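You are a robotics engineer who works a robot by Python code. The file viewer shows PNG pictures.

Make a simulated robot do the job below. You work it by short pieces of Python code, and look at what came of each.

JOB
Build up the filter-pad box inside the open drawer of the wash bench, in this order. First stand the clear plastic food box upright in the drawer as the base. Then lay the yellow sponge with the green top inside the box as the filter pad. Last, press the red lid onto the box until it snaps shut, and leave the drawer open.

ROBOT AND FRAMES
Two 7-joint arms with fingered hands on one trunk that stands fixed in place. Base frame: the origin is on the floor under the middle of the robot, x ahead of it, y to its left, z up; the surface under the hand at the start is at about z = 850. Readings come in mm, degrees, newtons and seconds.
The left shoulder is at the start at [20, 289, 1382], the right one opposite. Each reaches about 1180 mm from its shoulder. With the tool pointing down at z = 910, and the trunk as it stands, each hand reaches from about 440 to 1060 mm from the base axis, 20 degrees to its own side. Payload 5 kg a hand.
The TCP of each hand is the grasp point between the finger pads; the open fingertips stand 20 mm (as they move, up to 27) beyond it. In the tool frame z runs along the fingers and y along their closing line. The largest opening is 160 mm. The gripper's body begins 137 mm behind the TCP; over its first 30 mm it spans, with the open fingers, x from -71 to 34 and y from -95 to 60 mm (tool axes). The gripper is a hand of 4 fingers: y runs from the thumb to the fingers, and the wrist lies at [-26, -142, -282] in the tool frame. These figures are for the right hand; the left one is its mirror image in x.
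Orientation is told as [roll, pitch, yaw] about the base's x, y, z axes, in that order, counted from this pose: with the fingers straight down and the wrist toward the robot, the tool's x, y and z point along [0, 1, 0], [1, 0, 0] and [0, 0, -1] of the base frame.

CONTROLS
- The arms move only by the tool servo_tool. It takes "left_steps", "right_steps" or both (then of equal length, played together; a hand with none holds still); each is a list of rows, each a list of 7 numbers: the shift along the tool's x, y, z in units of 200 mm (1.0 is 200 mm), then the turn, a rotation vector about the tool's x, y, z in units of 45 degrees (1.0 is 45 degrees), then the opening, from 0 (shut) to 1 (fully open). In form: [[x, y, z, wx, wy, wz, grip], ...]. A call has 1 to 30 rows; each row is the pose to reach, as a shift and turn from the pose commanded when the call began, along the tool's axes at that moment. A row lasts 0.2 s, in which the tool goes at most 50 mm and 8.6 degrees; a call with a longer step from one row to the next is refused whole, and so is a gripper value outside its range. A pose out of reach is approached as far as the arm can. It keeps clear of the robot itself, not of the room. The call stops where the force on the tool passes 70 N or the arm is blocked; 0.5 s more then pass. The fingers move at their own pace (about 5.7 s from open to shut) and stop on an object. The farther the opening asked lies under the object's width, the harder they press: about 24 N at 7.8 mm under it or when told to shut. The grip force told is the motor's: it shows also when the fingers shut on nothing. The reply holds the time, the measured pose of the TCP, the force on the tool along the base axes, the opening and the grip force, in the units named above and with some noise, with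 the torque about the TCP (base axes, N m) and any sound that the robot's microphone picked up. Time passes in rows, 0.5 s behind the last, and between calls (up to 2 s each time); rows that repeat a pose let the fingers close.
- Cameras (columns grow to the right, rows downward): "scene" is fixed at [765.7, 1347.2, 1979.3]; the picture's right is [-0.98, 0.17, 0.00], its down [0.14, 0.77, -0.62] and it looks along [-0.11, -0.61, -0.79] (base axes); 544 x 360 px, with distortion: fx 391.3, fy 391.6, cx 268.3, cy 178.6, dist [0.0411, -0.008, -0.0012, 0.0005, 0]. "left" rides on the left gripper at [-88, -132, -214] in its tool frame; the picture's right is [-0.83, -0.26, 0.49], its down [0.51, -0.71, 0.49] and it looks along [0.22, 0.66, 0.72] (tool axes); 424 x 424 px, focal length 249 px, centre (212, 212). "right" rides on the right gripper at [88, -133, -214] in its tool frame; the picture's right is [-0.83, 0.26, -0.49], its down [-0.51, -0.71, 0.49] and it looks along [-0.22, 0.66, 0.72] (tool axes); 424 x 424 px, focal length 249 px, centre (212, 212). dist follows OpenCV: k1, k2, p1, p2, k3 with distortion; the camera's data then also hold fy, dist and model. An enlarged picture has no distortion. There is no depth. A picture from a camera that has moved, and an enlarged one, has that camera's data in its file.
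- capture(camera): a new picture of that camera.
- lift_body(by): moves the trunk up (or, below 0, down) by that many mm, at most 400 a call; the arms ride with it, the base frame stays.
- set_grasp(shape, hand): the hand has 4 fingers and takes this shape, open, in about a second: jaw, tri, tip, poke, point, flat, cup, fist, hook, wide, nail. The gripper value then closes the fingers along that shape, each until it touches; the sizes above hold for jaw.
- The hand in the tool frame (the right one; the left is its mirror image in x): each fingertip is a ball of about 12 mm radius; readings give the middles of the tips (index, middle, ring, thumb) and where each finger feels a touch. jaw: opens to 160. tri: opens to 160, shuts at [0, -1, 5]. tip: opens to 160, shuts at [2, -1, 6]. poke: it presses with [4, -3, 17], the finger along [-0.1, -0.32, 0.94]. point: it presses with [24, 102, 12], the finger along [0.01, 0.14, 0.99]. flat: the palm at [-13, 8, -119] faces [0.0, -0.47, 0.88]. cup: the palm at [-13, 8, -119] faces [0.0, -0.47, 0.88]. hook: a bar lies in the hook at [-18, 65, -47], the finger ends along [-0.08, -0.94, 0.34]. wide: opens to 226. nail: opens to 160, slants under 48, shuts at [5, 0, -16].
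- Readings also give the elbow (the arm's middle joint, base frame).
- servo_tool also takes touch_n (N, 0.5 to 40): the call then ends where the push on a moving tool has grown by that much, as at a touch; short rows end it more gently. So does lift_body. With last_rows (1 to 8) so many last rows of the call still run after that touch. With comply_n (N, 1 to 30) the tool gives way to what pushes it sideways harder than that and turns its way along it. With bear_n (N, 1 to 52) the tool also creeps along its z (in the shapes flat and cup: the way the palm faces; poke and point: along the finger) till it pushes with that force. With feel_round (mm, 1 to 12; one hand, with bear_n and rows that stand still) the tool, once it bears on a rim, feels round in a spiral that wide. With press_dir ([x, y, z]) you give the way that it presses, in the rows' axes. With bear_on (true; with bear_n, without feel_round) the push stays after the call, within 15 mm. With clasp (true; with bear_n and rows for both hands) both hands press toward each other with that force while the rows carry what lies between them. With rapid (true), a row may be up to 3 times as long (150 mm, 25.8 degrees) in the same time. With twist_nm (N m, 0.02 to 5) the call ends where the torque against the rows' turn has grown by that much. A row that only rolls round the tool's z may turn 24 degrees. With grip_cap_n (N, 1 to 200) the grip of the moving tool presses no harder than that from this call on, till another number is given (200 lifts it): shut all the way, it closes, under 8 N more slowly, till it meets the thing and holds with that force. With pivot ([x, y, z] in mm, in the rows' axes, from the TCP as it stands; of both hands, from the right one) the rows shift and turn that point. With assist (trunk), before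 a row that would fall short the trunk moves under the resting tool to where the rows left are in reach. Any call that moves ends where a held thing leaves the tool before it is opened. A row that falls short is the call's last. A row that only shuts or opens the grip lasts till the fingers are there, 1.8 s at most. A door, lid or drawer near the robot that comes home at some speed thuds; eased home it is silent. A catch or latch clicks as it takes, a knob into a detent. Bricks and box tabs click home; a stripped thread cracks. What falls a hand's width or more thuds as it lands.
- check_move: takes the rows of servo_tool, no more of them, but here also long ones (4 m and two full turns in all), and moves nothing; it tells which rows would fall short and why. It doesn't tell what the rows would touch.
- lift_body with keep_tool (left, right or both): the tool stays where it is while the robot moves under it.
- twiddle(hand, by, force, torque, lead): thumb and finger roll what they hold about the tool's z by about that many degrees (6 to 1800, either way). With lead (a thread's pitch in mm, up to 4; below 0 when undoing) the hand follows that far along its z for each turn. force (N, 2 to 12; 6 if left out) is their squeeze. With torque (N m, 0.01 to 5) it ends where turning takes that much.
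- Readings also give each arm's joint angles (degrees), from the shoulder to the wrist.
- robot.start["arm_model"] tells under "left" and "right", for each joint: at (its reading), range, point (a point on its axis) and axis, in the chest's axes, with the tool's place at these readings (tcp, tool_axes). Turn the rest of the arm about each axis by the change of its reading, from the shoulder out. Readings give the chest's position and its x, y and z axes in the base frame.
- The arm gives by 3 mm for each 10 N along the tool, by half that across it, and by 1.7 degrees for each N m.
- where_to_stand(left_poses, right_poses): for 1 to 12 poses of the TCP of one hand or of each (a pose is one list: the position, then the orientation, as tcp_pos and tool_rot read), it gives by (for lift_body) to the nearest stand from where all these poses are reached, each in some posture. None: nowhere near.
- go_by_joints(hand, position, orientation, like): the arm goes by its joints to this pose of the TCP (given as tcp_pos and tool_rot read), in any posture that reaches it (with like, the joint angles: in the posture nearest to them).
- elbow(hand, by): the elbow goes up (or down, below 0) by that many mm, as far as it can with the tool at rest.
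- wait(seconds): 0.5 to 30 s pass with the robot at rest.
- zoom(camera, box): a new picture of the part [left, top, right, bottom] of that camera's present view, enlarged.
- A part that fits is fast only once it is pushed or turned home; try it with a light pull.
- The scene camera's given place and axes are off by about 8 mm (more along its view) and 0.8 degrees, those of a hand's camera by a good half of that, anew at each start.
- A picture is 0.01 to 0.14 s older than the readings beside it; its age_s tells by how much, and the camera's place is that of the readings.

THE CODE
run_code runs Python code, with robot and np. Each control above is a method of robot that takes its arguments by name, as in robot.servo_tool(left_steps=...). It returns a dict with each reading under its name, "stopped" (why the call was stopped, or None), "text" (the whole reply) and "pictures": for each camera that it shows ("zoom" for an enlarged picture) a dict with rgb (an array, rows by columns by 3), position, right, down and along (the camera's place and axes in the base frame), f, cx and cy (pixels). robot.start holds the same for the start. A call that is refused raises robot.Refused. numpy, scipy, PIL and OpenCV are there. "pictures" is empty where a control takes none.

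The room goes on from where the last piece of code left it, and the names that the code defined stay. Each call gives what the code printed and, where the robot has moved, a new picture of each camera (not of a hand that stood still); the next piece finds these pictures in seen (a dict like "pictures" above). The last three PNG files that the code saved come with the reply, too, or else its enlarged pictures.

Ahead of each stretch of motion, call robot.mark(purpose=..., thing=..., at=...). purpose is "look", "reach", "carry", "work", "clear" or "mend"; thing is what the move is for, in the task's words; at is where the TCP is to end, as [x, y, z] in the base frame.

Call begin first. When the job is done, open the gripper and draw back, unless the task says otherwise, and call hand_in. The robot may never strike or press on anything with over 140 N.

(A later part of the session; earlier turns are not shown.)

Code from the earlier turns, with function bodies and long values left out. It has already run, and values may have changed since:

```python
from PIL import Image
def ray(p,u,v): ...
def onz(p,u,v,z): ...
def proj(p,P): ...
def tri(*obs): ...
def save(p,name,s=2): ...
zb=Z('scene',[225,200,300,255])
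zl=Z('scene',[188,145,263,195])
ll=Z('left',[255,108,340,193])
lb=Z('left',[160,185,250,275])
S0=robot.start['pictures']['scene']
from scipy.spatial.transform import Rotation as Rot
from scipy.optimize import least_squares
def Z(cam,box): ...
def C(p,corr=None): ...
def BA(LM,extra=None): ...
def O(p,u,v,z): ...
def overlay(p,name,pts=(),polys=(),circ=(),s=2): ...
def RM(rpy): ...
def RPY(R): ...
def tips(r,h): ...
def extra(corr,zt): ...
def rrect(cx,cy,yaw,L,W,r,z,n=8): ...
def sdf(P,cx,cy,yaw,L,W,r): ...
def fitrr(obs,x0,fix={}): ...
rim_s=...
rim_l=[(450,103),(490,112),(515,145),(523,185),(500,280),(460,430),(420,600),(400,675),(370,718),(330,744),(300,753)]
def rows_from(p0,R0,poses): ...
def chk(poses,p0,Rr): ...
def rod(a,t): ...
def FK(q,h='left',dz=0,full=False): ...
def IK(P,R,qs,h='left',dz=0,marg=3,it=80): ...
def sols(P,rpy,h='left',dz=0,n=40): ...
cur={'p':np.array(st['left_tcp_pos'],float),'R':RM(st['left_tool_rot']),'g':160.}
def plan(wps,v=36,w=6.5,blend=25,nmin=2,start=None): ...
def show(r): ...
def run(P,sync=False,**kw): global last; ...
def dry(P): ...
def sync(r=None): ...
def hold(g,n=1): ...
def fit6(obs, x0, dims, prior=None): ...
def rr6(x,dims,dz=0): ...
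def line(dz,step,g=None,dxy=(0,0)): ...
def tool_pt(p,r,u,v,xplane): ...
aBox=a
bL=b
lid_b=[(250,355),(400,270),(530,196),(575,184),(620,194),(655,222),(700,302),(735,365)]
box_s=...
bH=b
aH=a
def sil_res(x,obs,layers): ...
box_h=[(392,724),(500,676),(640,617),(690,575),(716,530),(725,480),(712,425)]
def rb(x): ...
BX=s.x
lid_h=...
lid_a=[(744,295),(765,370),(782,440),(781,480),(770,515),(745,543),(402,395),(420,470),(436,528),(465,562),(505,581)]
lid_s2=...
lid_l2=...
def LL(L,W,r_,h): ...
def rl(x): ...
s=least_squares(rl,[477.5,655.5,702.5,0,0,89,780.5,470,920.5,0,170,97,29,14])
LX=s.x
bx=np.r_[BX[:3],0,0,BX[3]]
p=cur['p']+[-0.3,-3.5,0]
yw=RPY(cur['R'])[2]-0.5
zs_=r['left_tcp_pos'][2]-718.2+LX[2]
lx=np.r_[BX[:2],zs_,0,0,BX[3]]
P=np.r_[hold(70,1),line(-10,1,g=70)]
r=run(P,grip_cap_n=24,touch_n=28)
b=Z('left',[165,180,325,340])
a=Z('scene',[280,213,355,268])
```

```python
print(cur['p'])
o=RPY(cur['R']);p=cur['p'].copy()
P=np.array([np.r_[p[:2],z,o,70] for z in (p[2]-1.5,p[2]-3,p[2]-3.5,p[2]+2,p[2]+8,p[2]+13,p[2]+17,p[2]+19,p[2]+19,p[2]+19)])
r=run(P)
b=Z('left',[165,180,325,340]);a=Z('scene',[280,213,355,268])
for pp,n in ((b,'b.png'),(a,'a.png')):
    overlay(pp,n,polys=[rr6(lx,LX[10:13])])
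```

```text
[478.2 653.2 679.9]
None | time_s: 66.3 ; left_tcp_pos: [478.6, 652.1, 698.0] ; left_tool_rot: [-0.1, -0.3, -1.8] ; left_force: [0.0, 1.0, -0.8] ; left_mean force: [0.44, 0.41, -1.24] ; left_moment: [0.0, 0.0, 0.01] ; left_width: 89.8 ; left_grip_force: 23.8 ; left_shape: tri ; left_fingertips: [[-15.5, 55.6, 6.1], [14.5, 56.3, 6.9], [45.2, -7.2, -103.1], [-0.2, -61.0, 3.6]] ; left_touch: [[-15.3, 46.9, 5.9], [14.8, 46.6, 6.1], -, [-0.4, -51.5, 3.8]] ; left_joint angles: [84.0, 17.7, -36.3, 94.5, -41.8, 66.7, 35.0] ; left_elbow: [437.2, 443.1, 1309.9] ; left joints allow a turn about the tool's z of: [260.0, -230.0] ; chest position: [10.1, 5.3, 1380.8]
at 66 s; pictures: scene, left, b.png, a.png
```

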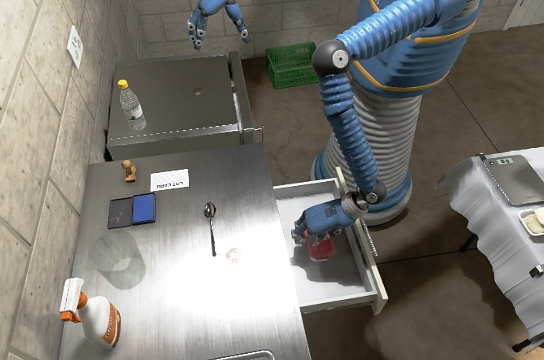

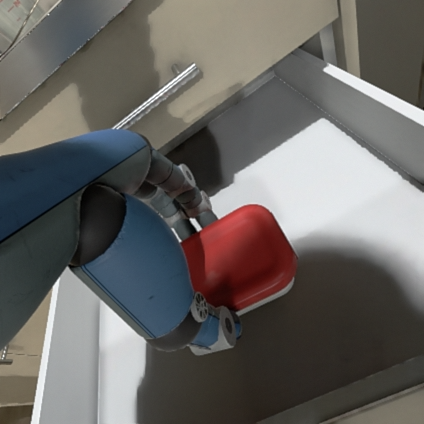

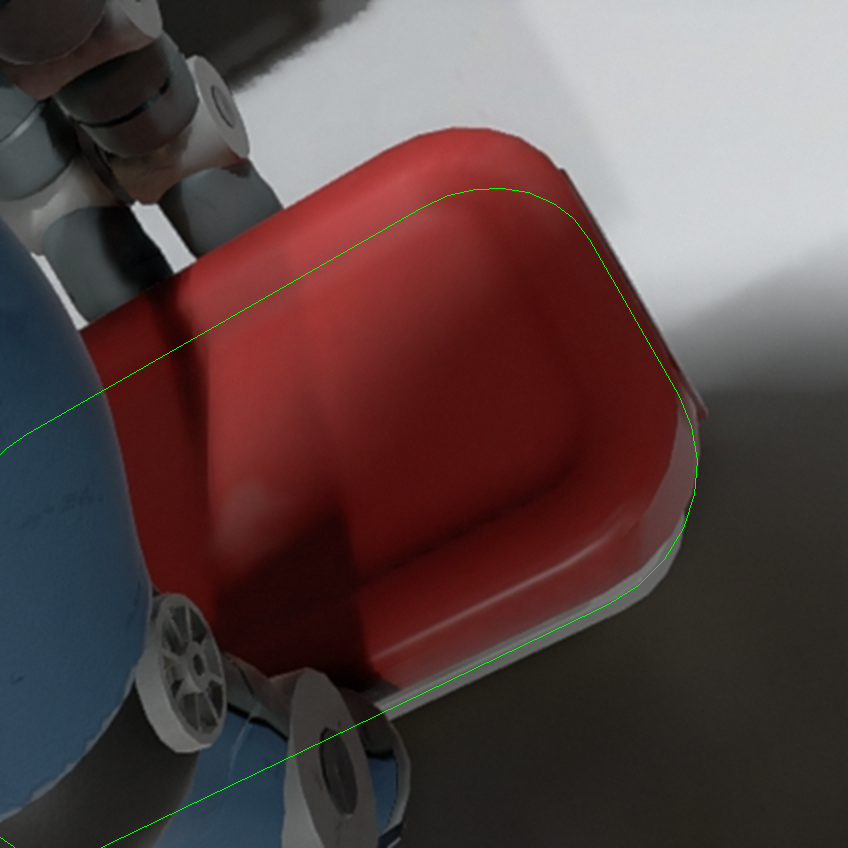

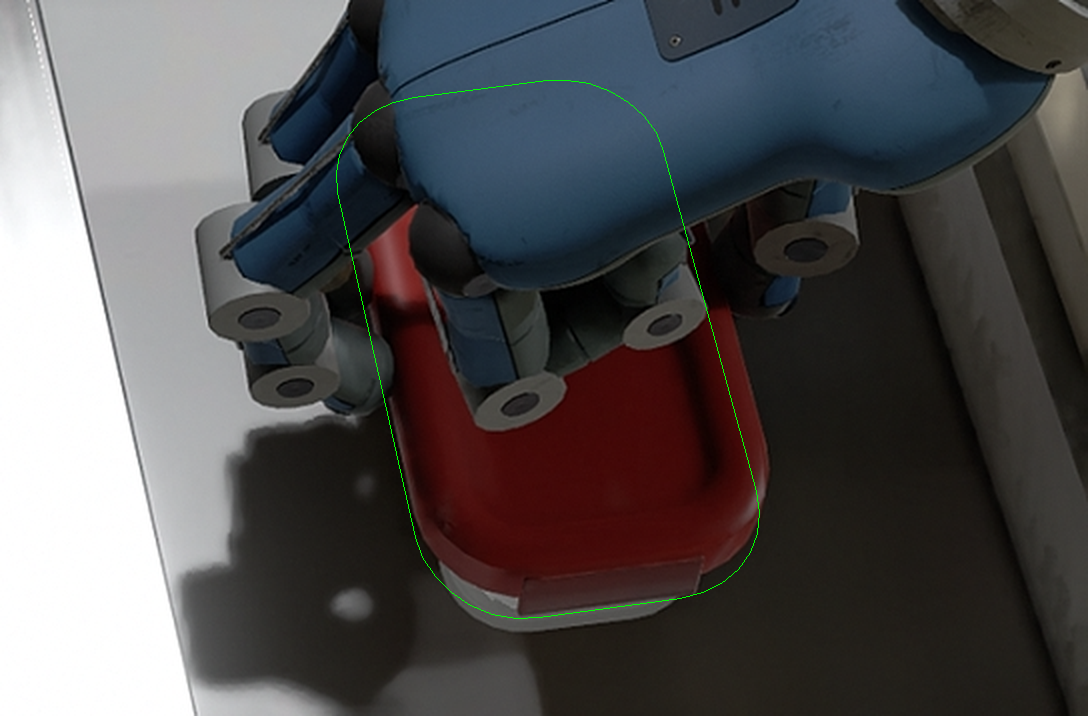

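```python
r=run(line(-14,1.5,g=70),touch_n=3)
if r['left_tcp_pos'][2]<692:
    robot.mark(purpose='clear',thing='red lid',at=[470,655,1020])
    P0=hold(122,1);s1=dict(cur);s1['g']=122
    P=np.r_[P0,plan([[cur['p'][0],cur['p'][1],760,0,0,-1.8,126],[470,655,1020,0,0,0,140]],start=s1,v=34)]
    r=run(P)
a=Z('scene',[280,213,355,268]);save(a,'a.png')
b=Z('left',[240,280,340,380]);save(b,'b.png')
now=robot.capture(camera='scene')['pictures']['scene']
Image.fromarray(np.concatenate([S0['rgb'],now['rgb']],0).astype(np.uint8)).resize((816,1080),Image.LANCZOS).save('c.png')
```

```text
stopped in row 10 (left hand): the force on the tool changed by as much as was asked; the commanded pose now lies on the row's line, as far along as the tool got | time_s: 68.8 ; left_tcp_pos: [477.5, 650.2, 688.1] ; left_tool_rot: [-0.1, -0.3, -1.8] ; left_force: [-0.5, -0.2, -0.9] ; left_moment: [-0.03, 0.06, -0.04] ; left_width: 89.1 ; left_grip_force: 23.8 ; left_shape: tri ; left_fingertips: [[-15.5, 55.6, 6.1], [14.5, 56.3, 6.9], [45.3, -7.3, -104.6], [-0.2, -61.0, 3.6]] ; left_touch: [[-15.3, 46.8, 5.7], [15.8, 47.1, 6.6], -, [0.0, -50.7, 4.9]] ; left_joint angles: [82.9, 18.0, -35.6, 93.3, -41.3, 66.2, 34.8] ; left_elbow: [434.6, 445.4, 1300.1] ; left joints allow a turn about the tool's z of: [260.0, -230.0] ; chest position: [10.2, 5.4, 1380.8] ; stopped in row 10 (left hand): the force on the tool changed by as much as was asked; the commanded pose now lies on the row's line, as far along as the tool got
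None | time_s: 72.9 ; left_tcp_pos: [471.7, 654.0, 1021.2] ; left_tool_rot: [-0.1, 0.0, -0.1] ; left_force: [-0.3, 1.0, 0.2] ; left_moment: [-0.01, 0.0, 0.02] ; left_width: 138.7 ; left_grip_force: 0.1 ; left_shape: tri ; left_fingertips: [[-15.6, 82.1, 6.3], [13.8, 81.1, 6.2], [44.7, -11.8, -87.8], [0.1, -84.2, 4.4]] ; left_joint angles: [116.9, 6.5, -60.7, 119.1, -66.1, 71.5, 47.5] ; left_elbow: [421.0, 369.4, 1566.0] ; left joints allow a turn about the tool's z of: [300.0, -250.0] ; chest position: [10.7, 3.3, 1380.1]
at 73 s; pictures: scene, left, a.png, b.png, c.png
```

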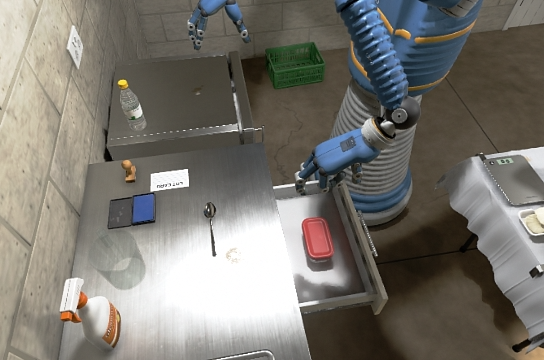

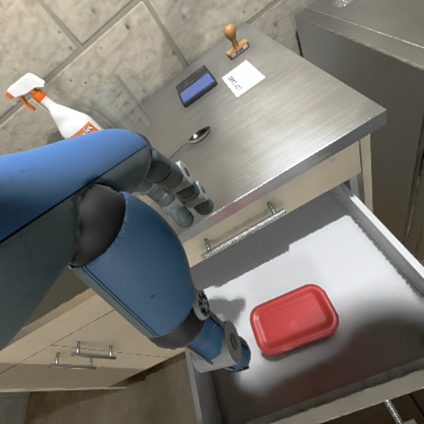

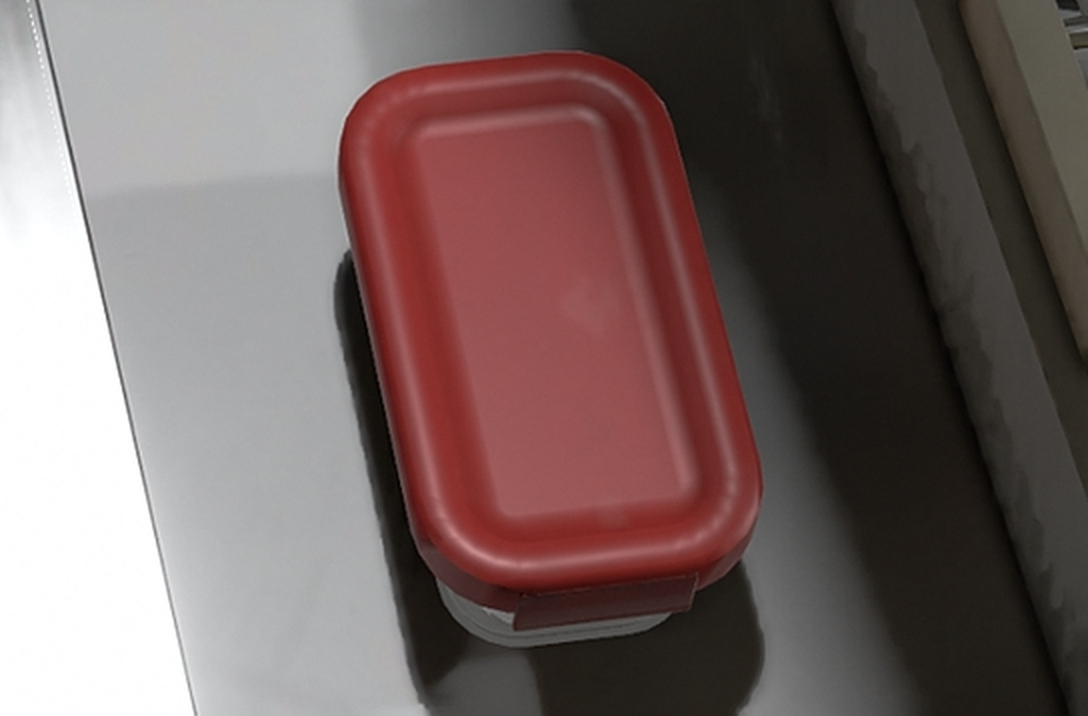

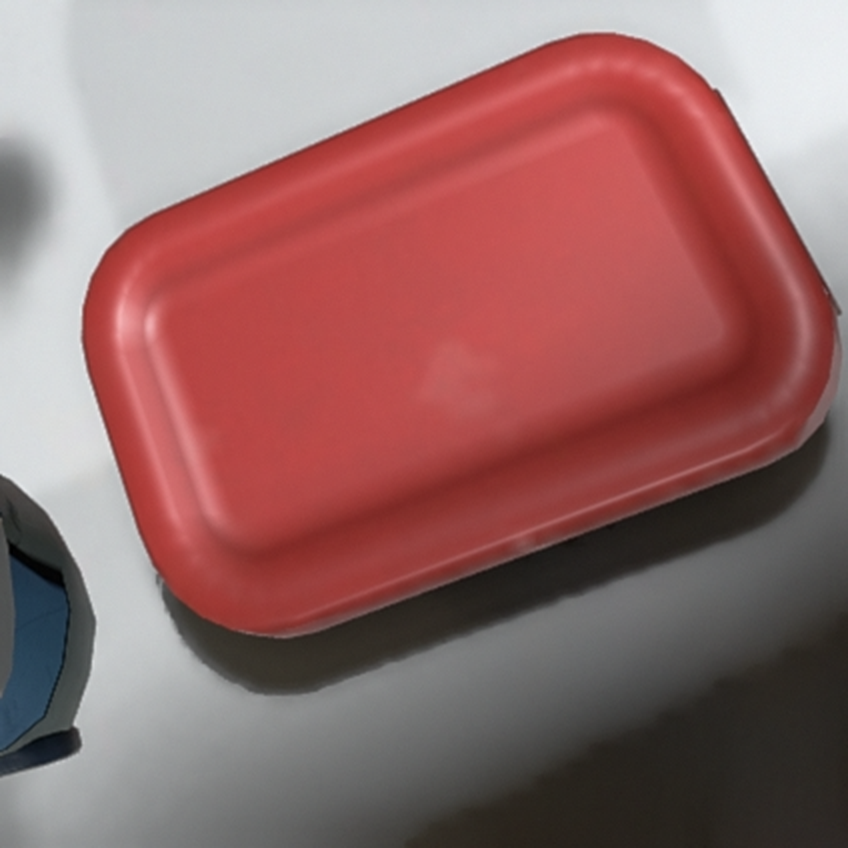

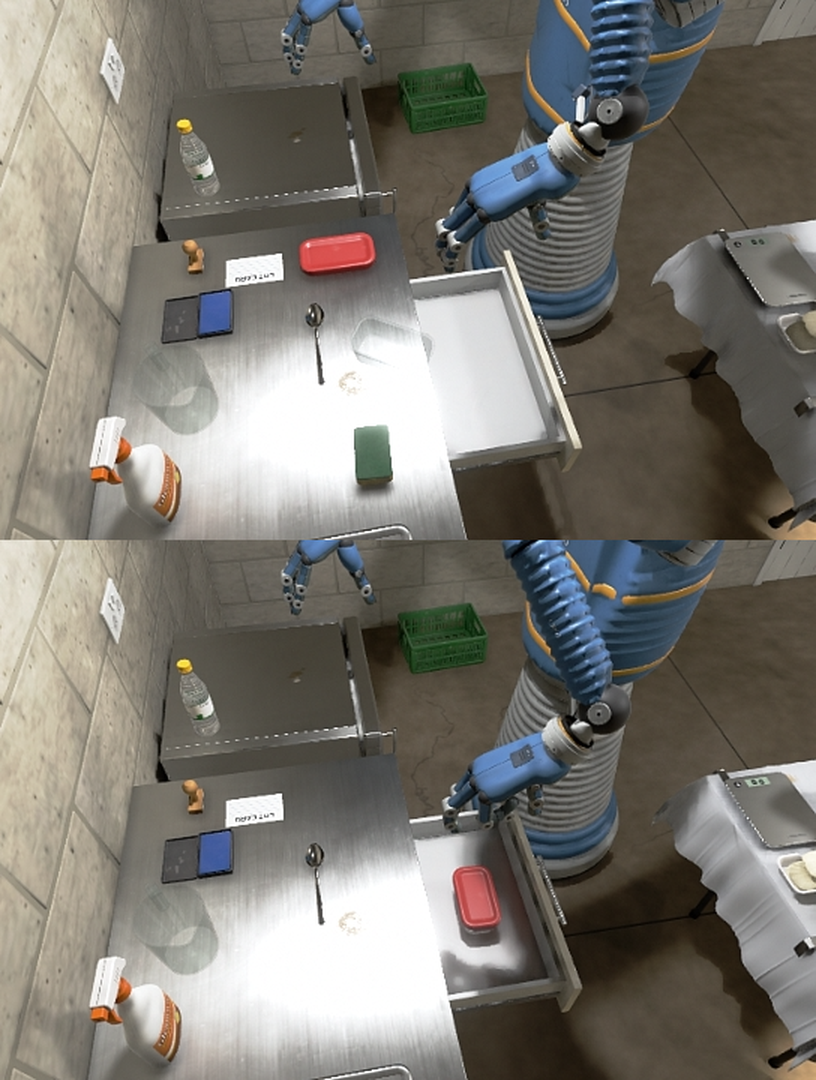

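Request:
hand_in()

```text
Handed in.
```

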